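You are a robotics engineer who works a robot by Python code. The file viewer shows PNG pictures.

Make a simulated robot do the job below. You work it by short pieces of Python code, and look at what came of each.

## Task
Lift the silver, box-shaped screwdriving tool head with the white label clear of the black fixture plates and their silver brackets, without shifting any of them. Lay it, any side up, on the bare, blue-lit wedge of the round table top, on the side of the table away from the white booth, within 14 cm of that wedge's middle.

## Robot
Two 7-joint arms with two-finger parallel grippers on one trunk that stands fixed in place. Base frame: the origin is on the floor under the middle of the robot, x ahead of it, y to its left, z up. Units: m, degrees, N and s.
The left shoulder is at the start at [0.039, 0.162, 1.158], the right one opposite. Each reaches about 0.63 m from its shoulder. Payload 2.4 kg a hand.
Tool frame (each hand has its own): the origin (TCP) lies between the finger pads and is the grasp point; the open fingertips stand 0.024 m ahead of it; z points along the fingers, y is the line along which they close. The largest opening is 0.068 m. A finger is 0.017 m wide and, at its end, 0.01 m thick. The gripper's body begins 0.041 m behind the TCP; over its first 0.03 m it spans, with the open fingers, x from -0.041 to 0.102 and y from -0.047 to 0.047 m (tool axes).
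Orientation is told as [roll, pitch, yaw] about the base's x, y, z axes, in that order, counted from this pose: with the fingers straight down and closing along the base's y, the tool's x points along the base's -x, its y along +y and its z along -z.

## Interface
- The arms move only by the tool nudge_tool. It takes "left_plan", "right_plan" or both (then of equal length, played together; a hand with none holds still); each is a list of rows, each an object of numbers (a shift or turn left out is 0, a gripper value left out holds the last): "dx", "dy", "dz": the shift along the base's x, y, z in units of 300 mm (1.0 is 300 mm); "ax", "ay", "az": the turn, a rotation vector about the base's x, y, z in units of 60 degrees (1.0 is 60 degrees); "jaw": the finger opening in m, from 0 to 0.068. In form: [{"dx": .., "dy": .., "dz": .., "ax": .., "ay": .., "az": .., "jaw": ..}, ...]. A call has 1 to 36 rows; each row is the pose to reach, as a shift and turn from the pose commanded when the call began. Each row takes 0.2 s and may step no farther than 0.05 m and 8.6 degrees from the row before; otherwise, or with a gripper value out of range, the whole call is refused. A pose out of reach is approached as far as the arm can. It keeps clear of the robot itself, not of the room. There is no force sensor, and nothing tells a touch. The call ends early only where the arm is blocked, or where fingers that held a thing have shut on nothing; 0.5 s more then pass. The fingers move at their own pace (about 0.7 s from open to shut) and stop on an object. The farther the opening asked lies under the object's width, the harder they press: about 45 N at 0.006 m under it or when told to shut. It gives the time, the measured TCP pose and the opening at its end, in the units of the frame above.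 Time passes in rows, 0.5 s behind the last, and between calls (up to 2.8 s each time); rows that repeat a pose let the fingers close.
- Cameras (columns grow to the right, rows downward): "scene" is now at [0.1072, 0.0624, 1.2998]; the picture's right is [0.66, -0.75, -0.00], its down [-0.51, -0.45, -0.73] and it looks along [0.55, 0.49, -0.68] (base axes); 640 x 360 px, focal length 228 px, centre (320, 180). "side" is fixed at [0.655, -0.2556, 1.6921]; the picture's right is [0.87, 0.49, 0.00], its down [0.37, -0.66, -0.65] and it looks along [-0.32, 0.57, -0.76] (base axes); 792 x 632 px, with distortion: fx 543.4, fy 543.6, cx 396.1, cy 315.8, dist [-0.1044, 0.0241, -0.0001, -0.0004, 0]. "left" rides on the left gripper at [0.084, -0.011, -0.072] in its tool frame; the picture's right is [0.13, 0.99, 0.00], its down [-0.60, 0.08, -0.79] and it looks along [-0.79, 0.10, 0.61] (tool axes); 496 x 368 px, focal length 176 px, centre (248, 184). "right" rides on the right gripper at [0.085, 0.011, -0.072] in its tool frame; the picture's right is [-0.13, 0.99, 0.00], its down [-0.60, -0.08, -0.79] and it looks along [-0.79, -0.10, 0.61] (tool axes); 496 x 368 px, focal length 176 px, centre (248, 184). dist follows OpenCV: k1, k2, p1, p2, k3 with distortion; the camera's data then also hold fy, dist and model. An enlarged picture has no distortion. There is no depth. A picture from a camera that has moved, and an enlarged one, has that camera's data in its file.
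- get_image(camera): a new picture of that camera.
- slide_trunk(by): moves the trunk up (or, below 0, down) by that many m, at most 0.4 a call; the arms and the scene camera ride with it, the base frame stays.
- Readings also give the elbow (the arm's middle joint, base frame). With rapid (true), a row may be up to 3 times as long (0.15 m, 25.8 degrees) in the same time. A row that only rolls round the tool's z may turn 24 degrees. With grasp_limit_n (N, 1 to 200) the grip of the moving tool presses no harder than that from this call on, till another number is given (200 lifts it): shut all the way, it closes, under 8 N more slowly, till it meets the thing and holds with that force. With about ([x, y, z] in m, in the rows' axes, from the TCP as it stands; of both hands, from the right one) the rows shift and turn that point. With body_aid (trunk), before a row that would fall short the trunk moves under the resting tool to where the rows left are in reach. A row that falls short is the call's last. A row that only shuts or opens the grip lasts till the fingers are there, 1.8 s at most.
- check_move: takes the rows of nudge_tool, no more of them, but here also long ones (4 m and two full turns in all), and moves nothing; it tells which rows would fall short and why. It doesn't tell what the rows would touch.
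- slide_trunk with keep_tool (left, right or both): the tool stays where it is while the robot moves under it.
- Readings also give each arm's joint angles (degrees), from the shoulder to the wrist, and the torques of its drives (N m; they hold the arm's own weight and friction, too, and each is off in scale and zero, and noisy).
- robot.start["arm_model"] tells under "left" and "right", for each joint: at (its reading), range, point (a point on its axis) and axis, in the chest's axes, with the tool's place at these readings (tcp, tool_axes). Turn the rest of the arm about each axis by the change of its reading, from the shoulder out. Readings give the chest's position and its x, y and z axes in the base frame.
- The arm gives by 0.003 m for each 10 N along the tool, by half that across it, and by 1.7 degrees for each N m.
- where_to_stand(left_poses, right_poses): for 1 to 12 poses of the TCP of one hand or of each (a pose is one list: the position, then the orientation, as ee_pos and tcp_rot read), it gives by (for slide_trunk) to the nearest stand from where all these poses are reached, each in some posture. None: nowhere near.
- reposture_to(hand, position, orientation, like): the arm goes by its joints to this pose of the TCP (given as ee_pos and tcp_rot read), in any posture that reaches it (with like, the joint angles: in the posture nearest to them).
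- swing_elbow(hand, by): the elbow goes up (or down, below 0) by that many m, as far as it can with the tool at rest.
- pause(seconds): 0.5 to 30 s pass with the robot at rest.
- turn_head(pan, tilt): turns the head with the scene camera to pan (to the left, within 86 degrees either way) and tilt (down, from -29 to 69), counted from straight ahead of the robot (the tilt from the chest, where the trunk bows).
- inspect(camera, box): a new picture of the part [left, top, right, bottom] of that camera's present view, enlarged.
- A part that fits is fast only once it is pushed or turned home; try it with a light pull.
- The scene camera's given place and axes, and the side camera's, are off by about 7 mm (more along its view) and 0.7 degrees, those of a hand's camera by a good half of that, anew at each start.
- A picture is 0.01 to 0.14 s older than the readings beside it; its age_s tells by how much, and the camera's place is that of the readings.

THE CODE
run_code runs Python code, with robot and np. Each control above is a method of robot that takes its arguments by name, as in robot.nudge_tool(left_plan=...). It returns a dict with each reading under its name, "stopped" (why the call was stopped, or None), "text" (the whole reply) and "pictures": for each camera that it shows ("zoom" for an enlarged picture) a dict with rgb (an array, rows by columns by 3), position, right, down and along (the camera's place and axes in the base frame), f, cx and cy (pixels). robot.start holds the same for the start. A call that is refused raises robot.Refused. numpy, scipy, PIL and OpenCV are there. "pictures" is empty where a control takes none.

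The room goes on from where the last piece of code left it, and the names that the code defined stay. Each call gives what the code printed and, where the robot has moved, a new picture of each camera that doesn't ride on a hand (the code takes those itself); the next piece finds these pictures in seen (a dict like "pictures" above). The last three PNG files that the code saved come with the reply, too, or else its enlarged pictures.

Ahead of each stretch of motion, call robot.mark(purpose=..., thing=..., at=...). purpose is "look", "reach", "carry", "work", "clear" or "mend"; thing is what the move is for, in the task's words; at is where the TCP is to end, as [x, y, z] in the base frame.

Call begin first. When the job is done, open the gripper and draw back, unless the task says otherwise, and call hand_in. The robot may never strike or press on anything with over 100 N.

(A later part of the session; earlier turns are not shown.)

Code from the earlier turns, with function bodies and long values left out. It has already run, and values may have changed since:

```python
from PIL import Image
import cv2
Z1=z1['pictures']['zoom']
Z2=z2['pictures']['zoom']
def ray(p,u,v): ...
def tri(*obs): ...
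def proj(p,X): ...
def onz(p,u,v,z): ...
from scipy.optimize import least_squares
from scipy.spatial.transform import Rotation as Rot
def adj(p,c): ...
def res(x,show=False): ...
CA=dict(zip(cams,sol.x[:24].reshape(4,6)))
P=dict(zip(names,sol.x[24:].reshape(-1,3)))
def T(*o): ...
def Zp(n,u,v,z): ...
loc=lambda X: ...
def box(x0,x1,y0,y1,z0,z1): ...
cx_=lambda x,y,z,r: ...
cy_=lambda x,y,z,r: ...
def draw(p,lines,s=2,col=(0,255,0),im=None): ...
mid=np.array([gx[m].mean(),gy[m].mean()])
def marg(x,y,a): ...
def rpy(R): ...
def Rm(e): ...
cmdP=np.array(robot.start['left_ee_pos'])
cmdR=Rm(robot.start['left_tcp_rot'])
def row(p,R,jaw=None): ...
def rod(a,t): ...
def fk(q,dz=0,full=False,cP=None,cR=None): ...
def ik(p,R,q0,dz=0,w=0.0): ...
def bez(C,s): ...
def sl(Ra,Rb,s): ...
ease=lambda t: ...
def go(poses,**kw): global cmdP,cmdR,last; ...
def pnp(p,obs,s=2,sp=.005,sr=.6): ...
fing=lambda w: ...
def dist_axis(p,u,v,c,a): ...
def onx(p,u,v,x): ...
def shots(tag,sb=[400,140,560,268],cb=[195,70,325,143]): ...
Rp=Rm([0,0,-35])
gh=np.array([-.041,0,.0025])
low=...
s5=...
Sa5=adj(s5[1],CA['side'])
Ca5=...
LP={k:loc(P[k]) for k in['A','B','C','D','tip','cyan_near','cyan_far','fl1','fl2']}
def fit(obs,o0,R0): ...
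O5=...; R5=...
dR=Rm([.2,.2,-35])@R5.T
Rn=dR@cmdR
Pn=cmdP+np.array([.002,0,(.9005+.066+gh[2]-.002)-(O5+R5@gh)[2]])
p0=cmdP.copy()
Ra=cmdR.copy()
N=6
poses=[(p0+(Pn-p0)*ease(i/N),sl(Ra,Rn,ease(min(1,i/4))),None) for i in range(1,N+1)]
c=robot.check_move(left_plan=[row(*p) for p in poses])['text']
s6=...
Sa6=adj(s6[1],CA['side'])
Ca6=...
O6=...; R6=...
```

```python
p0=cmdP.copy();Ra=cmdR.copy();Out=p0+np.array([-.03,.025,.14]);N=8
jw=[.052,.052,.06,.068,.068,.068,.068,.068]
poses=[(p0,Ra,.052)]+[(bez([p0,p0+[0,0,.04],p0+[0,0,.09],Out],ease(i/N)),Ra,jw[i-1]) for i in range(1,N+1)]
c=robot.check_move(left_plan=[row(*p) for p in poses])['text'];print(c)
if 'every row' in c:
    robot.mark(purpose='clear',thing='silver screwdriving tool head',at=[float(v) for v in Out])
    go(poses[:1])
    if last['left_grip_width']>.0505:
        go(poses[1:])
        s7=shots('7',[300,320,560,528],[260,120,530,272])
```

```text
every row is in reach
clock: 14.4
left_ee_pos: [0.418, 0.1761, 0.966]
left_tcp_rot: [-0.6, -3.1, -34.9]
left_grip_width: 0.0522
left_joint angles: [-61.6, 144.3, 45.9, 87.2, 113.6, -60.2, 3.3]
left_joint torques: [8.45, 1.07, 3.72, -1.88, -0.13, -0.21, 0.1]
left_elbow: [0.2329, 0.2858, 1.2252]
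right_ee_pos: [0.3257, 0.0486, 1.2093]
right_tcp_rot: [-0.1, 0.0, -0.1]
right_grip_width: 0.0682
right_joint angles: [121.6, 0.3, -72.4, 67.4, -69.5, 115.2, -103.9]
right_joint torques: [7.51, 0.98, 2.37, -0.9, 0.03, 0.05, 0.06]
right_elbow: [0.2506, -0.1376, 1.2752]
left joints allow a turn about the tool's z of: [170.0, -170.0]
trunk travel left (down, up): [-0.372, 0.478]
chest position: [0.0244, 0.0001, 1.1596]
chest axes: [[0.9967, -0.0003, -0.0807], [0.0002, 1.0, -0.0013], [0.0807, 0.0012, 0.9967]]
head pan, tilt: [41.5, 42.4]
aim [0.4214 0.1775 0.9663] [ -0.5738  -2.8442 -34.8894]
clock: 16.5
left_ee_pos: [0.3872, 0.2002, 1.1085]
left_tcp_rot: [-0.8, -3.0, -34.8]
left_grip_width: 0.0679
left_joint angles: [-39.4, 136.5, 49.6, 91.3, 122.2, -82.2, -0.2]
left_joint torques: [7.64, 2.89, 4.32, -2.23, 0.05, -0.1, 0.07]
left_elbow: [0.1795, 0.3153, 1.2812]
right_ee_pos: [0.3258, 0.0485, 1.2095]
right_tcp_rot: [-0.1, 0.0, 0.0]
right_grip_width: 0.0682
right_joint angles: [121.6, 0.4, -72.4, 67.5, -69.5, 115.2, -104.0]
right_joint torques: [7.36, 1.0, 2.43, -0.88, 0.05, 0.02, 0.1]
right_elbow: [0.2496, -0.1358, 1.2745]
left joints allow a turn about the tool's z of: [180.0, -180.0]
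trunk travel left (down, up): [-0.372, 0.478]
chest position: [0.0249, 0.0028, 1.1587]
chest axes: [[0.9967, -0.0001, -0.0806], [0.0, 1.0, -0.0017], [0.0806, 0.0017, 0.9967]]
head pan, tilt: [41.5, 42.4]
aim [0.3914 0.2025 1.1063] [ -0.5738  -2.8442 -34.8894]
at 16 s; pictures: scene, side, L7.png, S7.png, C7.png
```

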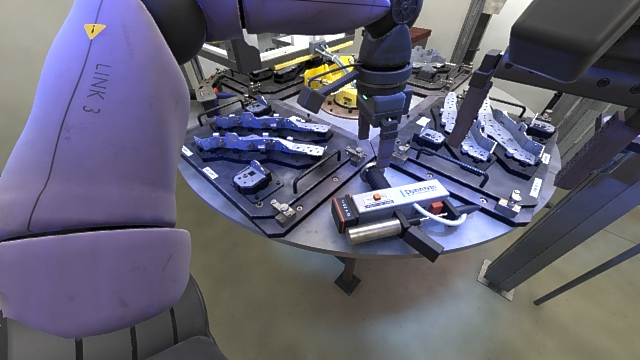

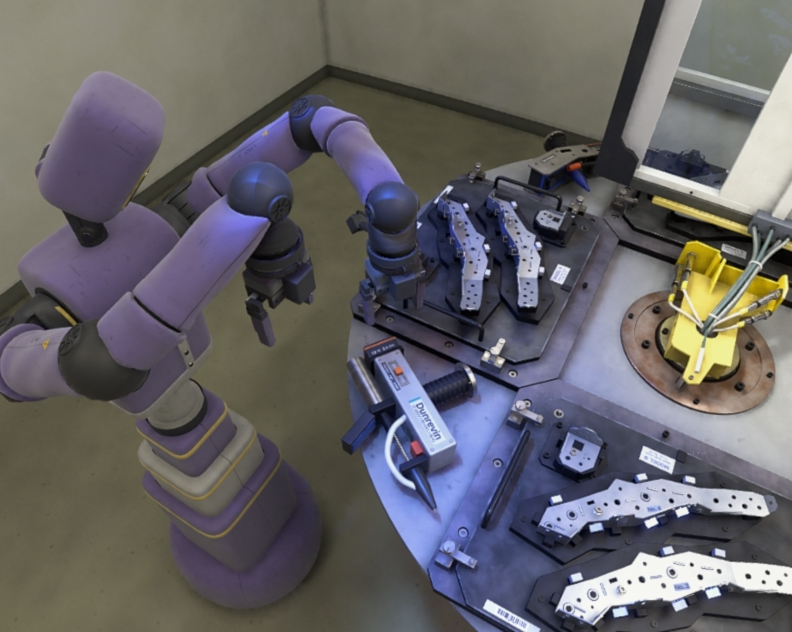

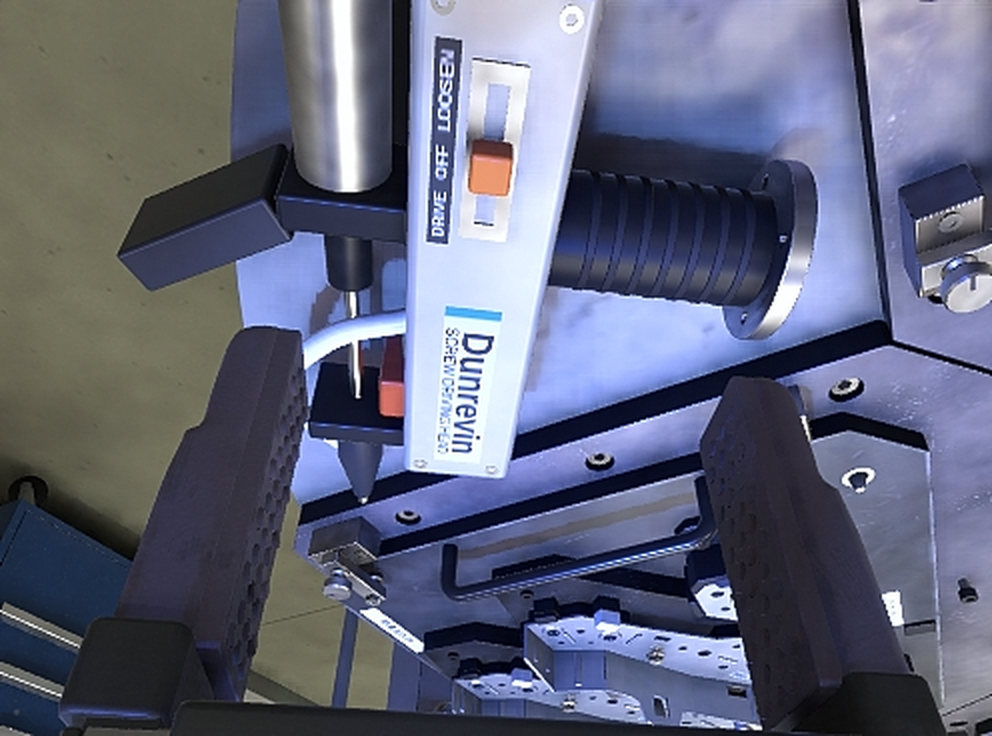

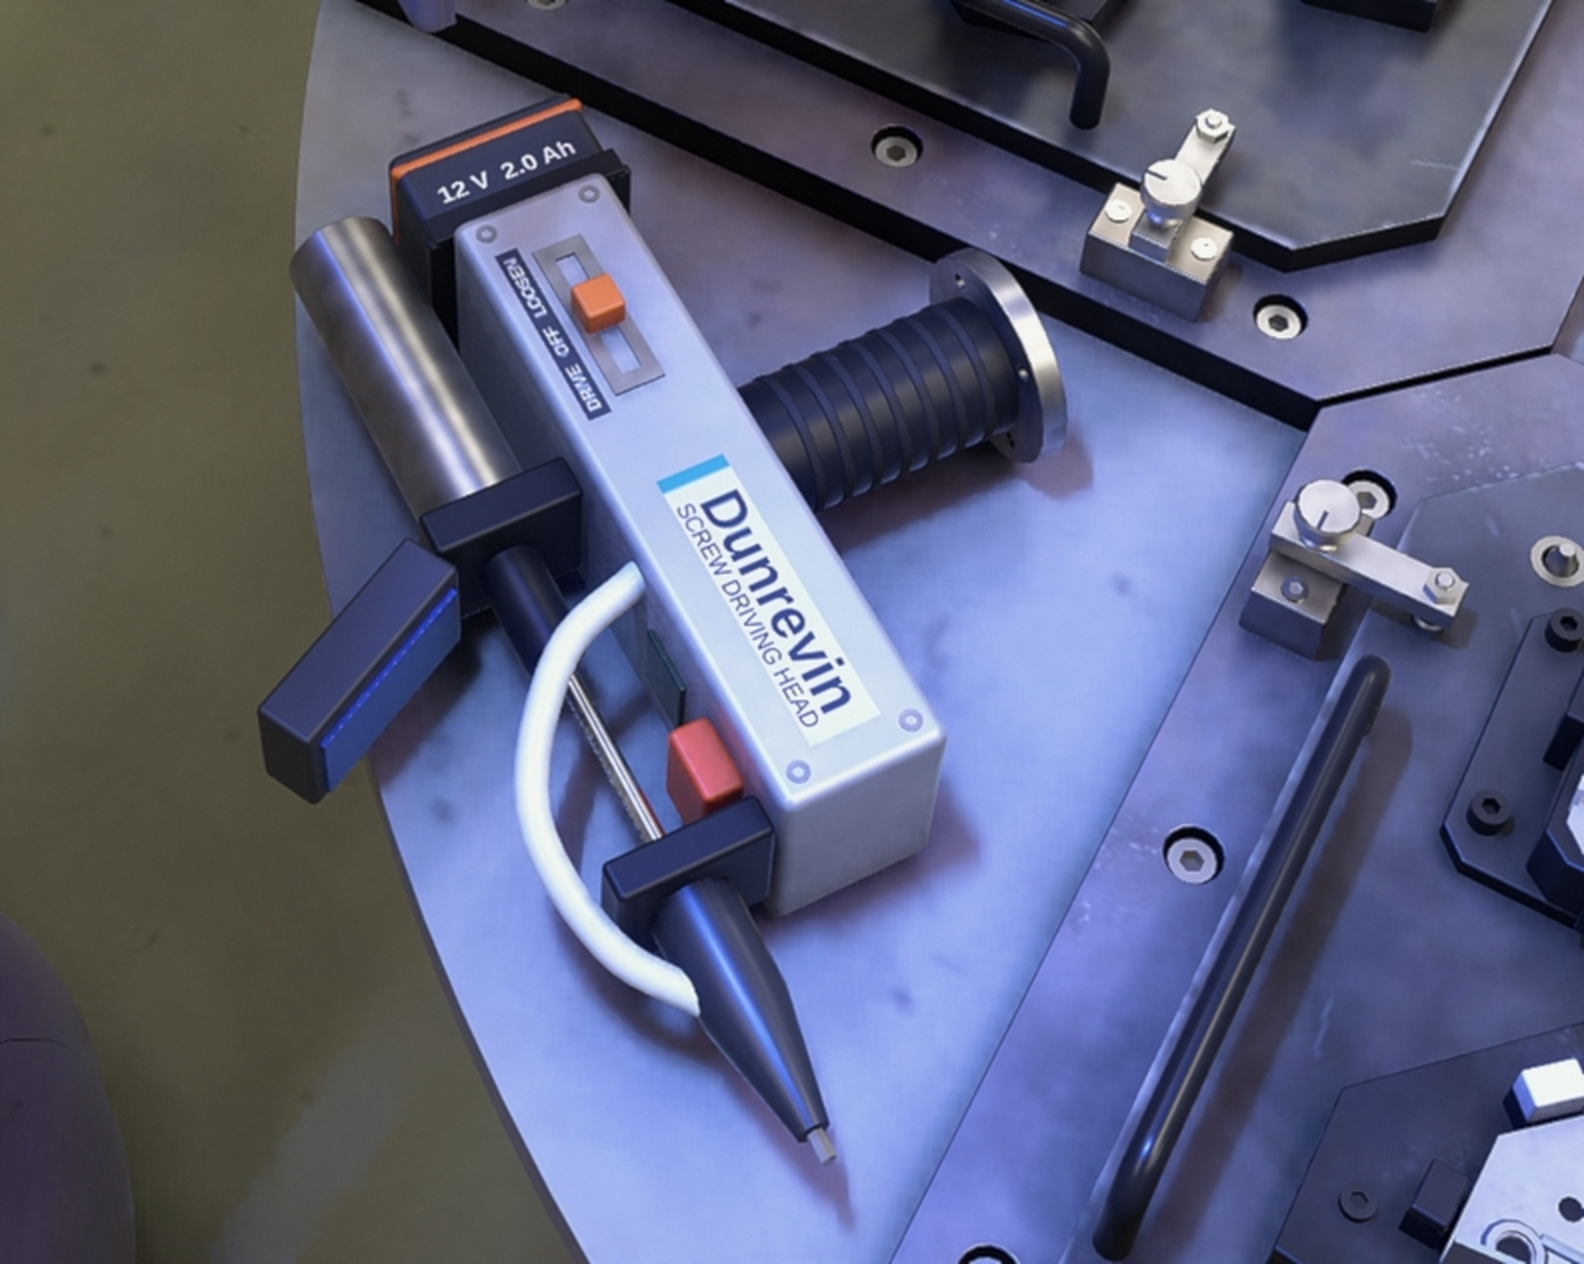

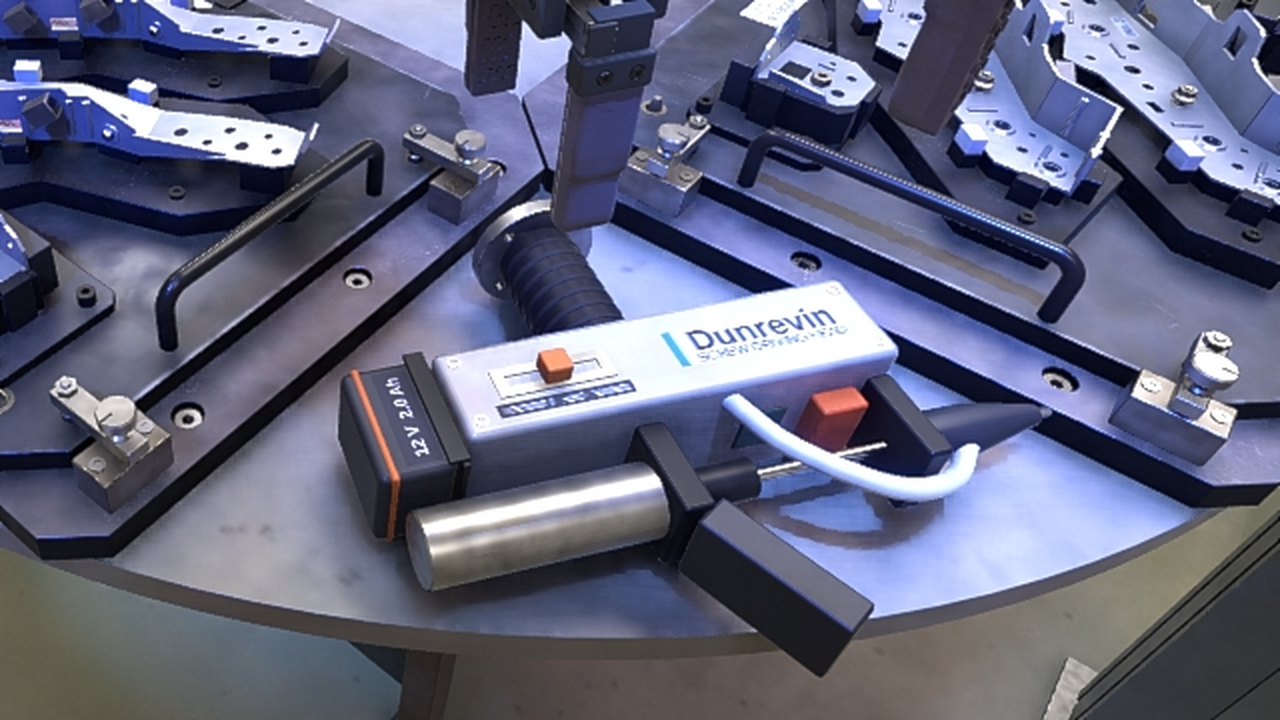

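```python
Sa7=adj(s7[1],CA['side'])
c7=np.mean([onz(Sa7,u/2,v/2,.965) for u,v in[(486,233),(589,193),(910,720),(798,772)]],axis=0)
print(c7,'from the middle',np.linalg.norm(c7[:2]-mid),marg(c7[0],c7[1],-35))
E=robot.inspect(camera='side',box=[390,160,570,330])['pictures']['zoom']
Image.fromarray(np.hstack([Z1['rgb'],E['rgb']])).save('cmp.png')
g0=cv2.cvtColor(Z1['rgb'],cv2.COLOR_RGB2GRAY);g1=cv2.cvtColor(E['rgb'],cv2.COLOR_RGB2GRAY)
for nm,(u,v) in{'long bracket 1':(356,510),'long bracket 2':(530,262),'long bracket 2 end':(572,470),'small far':(650,215),'plate':(690,425)}.items():
    r=cv2.matchTemplate(g1[v-28:v+28,u-28:u+28],g0[v-18:v+18,u-18:u+18],cv2.TM_CCOEFF_NORMED);_,m,_,l=cv2.minMaxLoc(r);print(nm,np.array(l)-10,round(m,2))
E2=robot.inspect(camera='scene',box=[180,70,350,180])['pictures']['zoom']
Image.fromarray(np.hstack([Z2['rgb'],E2['rgb']])).save('cmp2.png')
```

```text
[0.4508 0.1534 0.965 ] from the middle 0.01116049834585785 (np.float64(0.019784153125093684), np.float64(-0.029018447573143646))
long bracket 1 [0 0] 0.94
long bracket 2 [0 1] 0.99
long bracket 2 end [0 0] 0.99
small far [0 0] 1.0
plate [0 0] 1.0
at 16 s; pictures: cmp.png, cmp2.png
```

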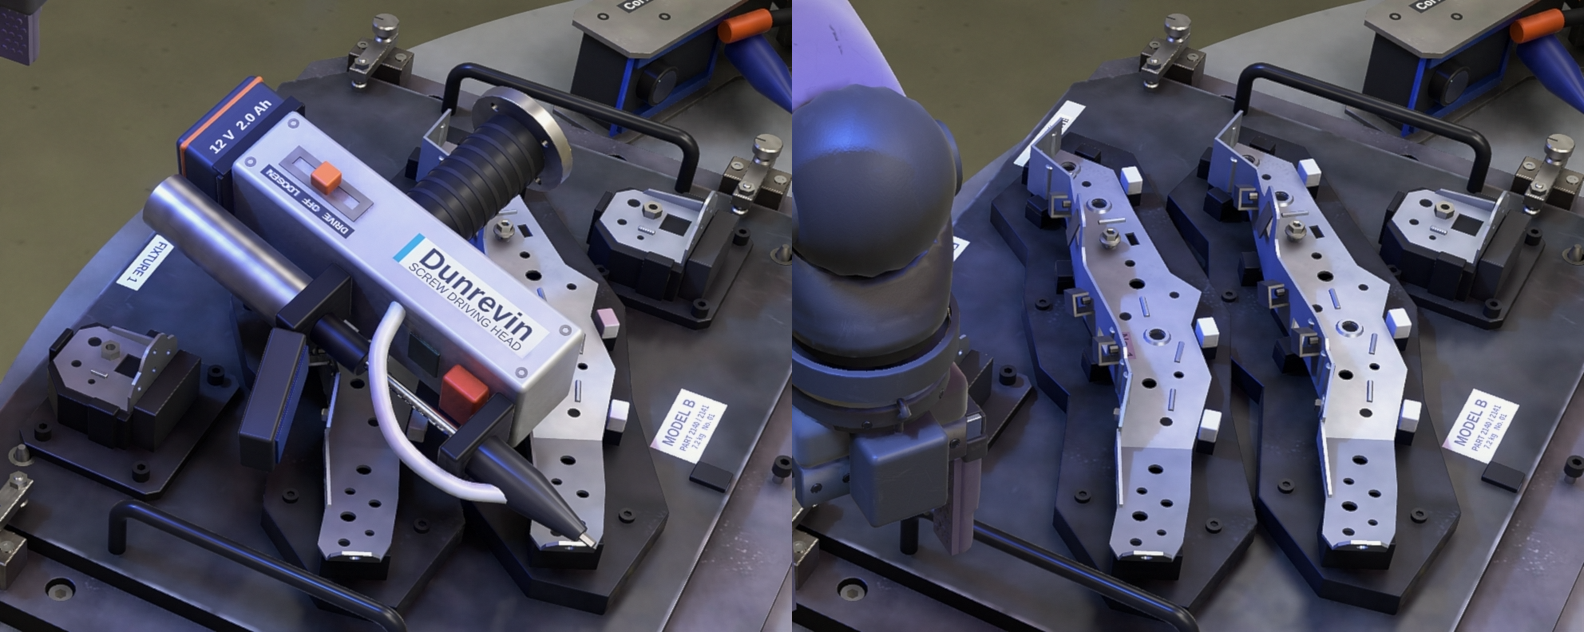

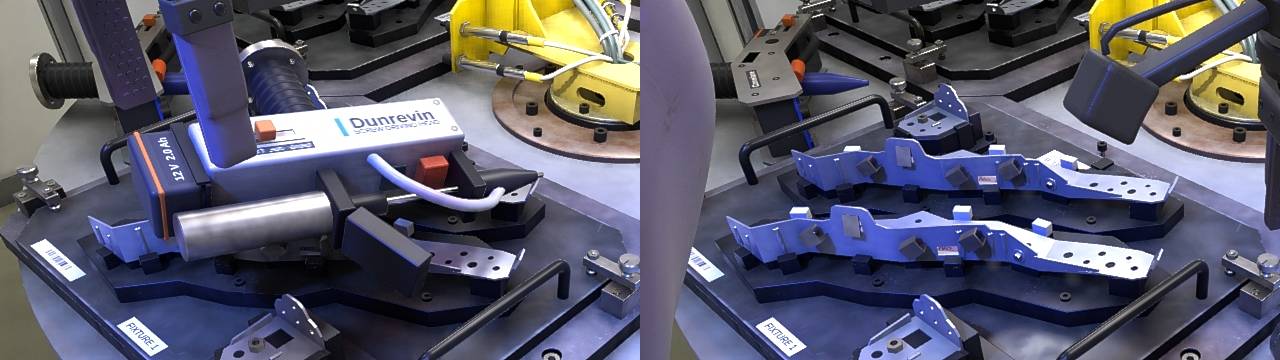

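Request:
hand_in()

```text
Handed in.
```

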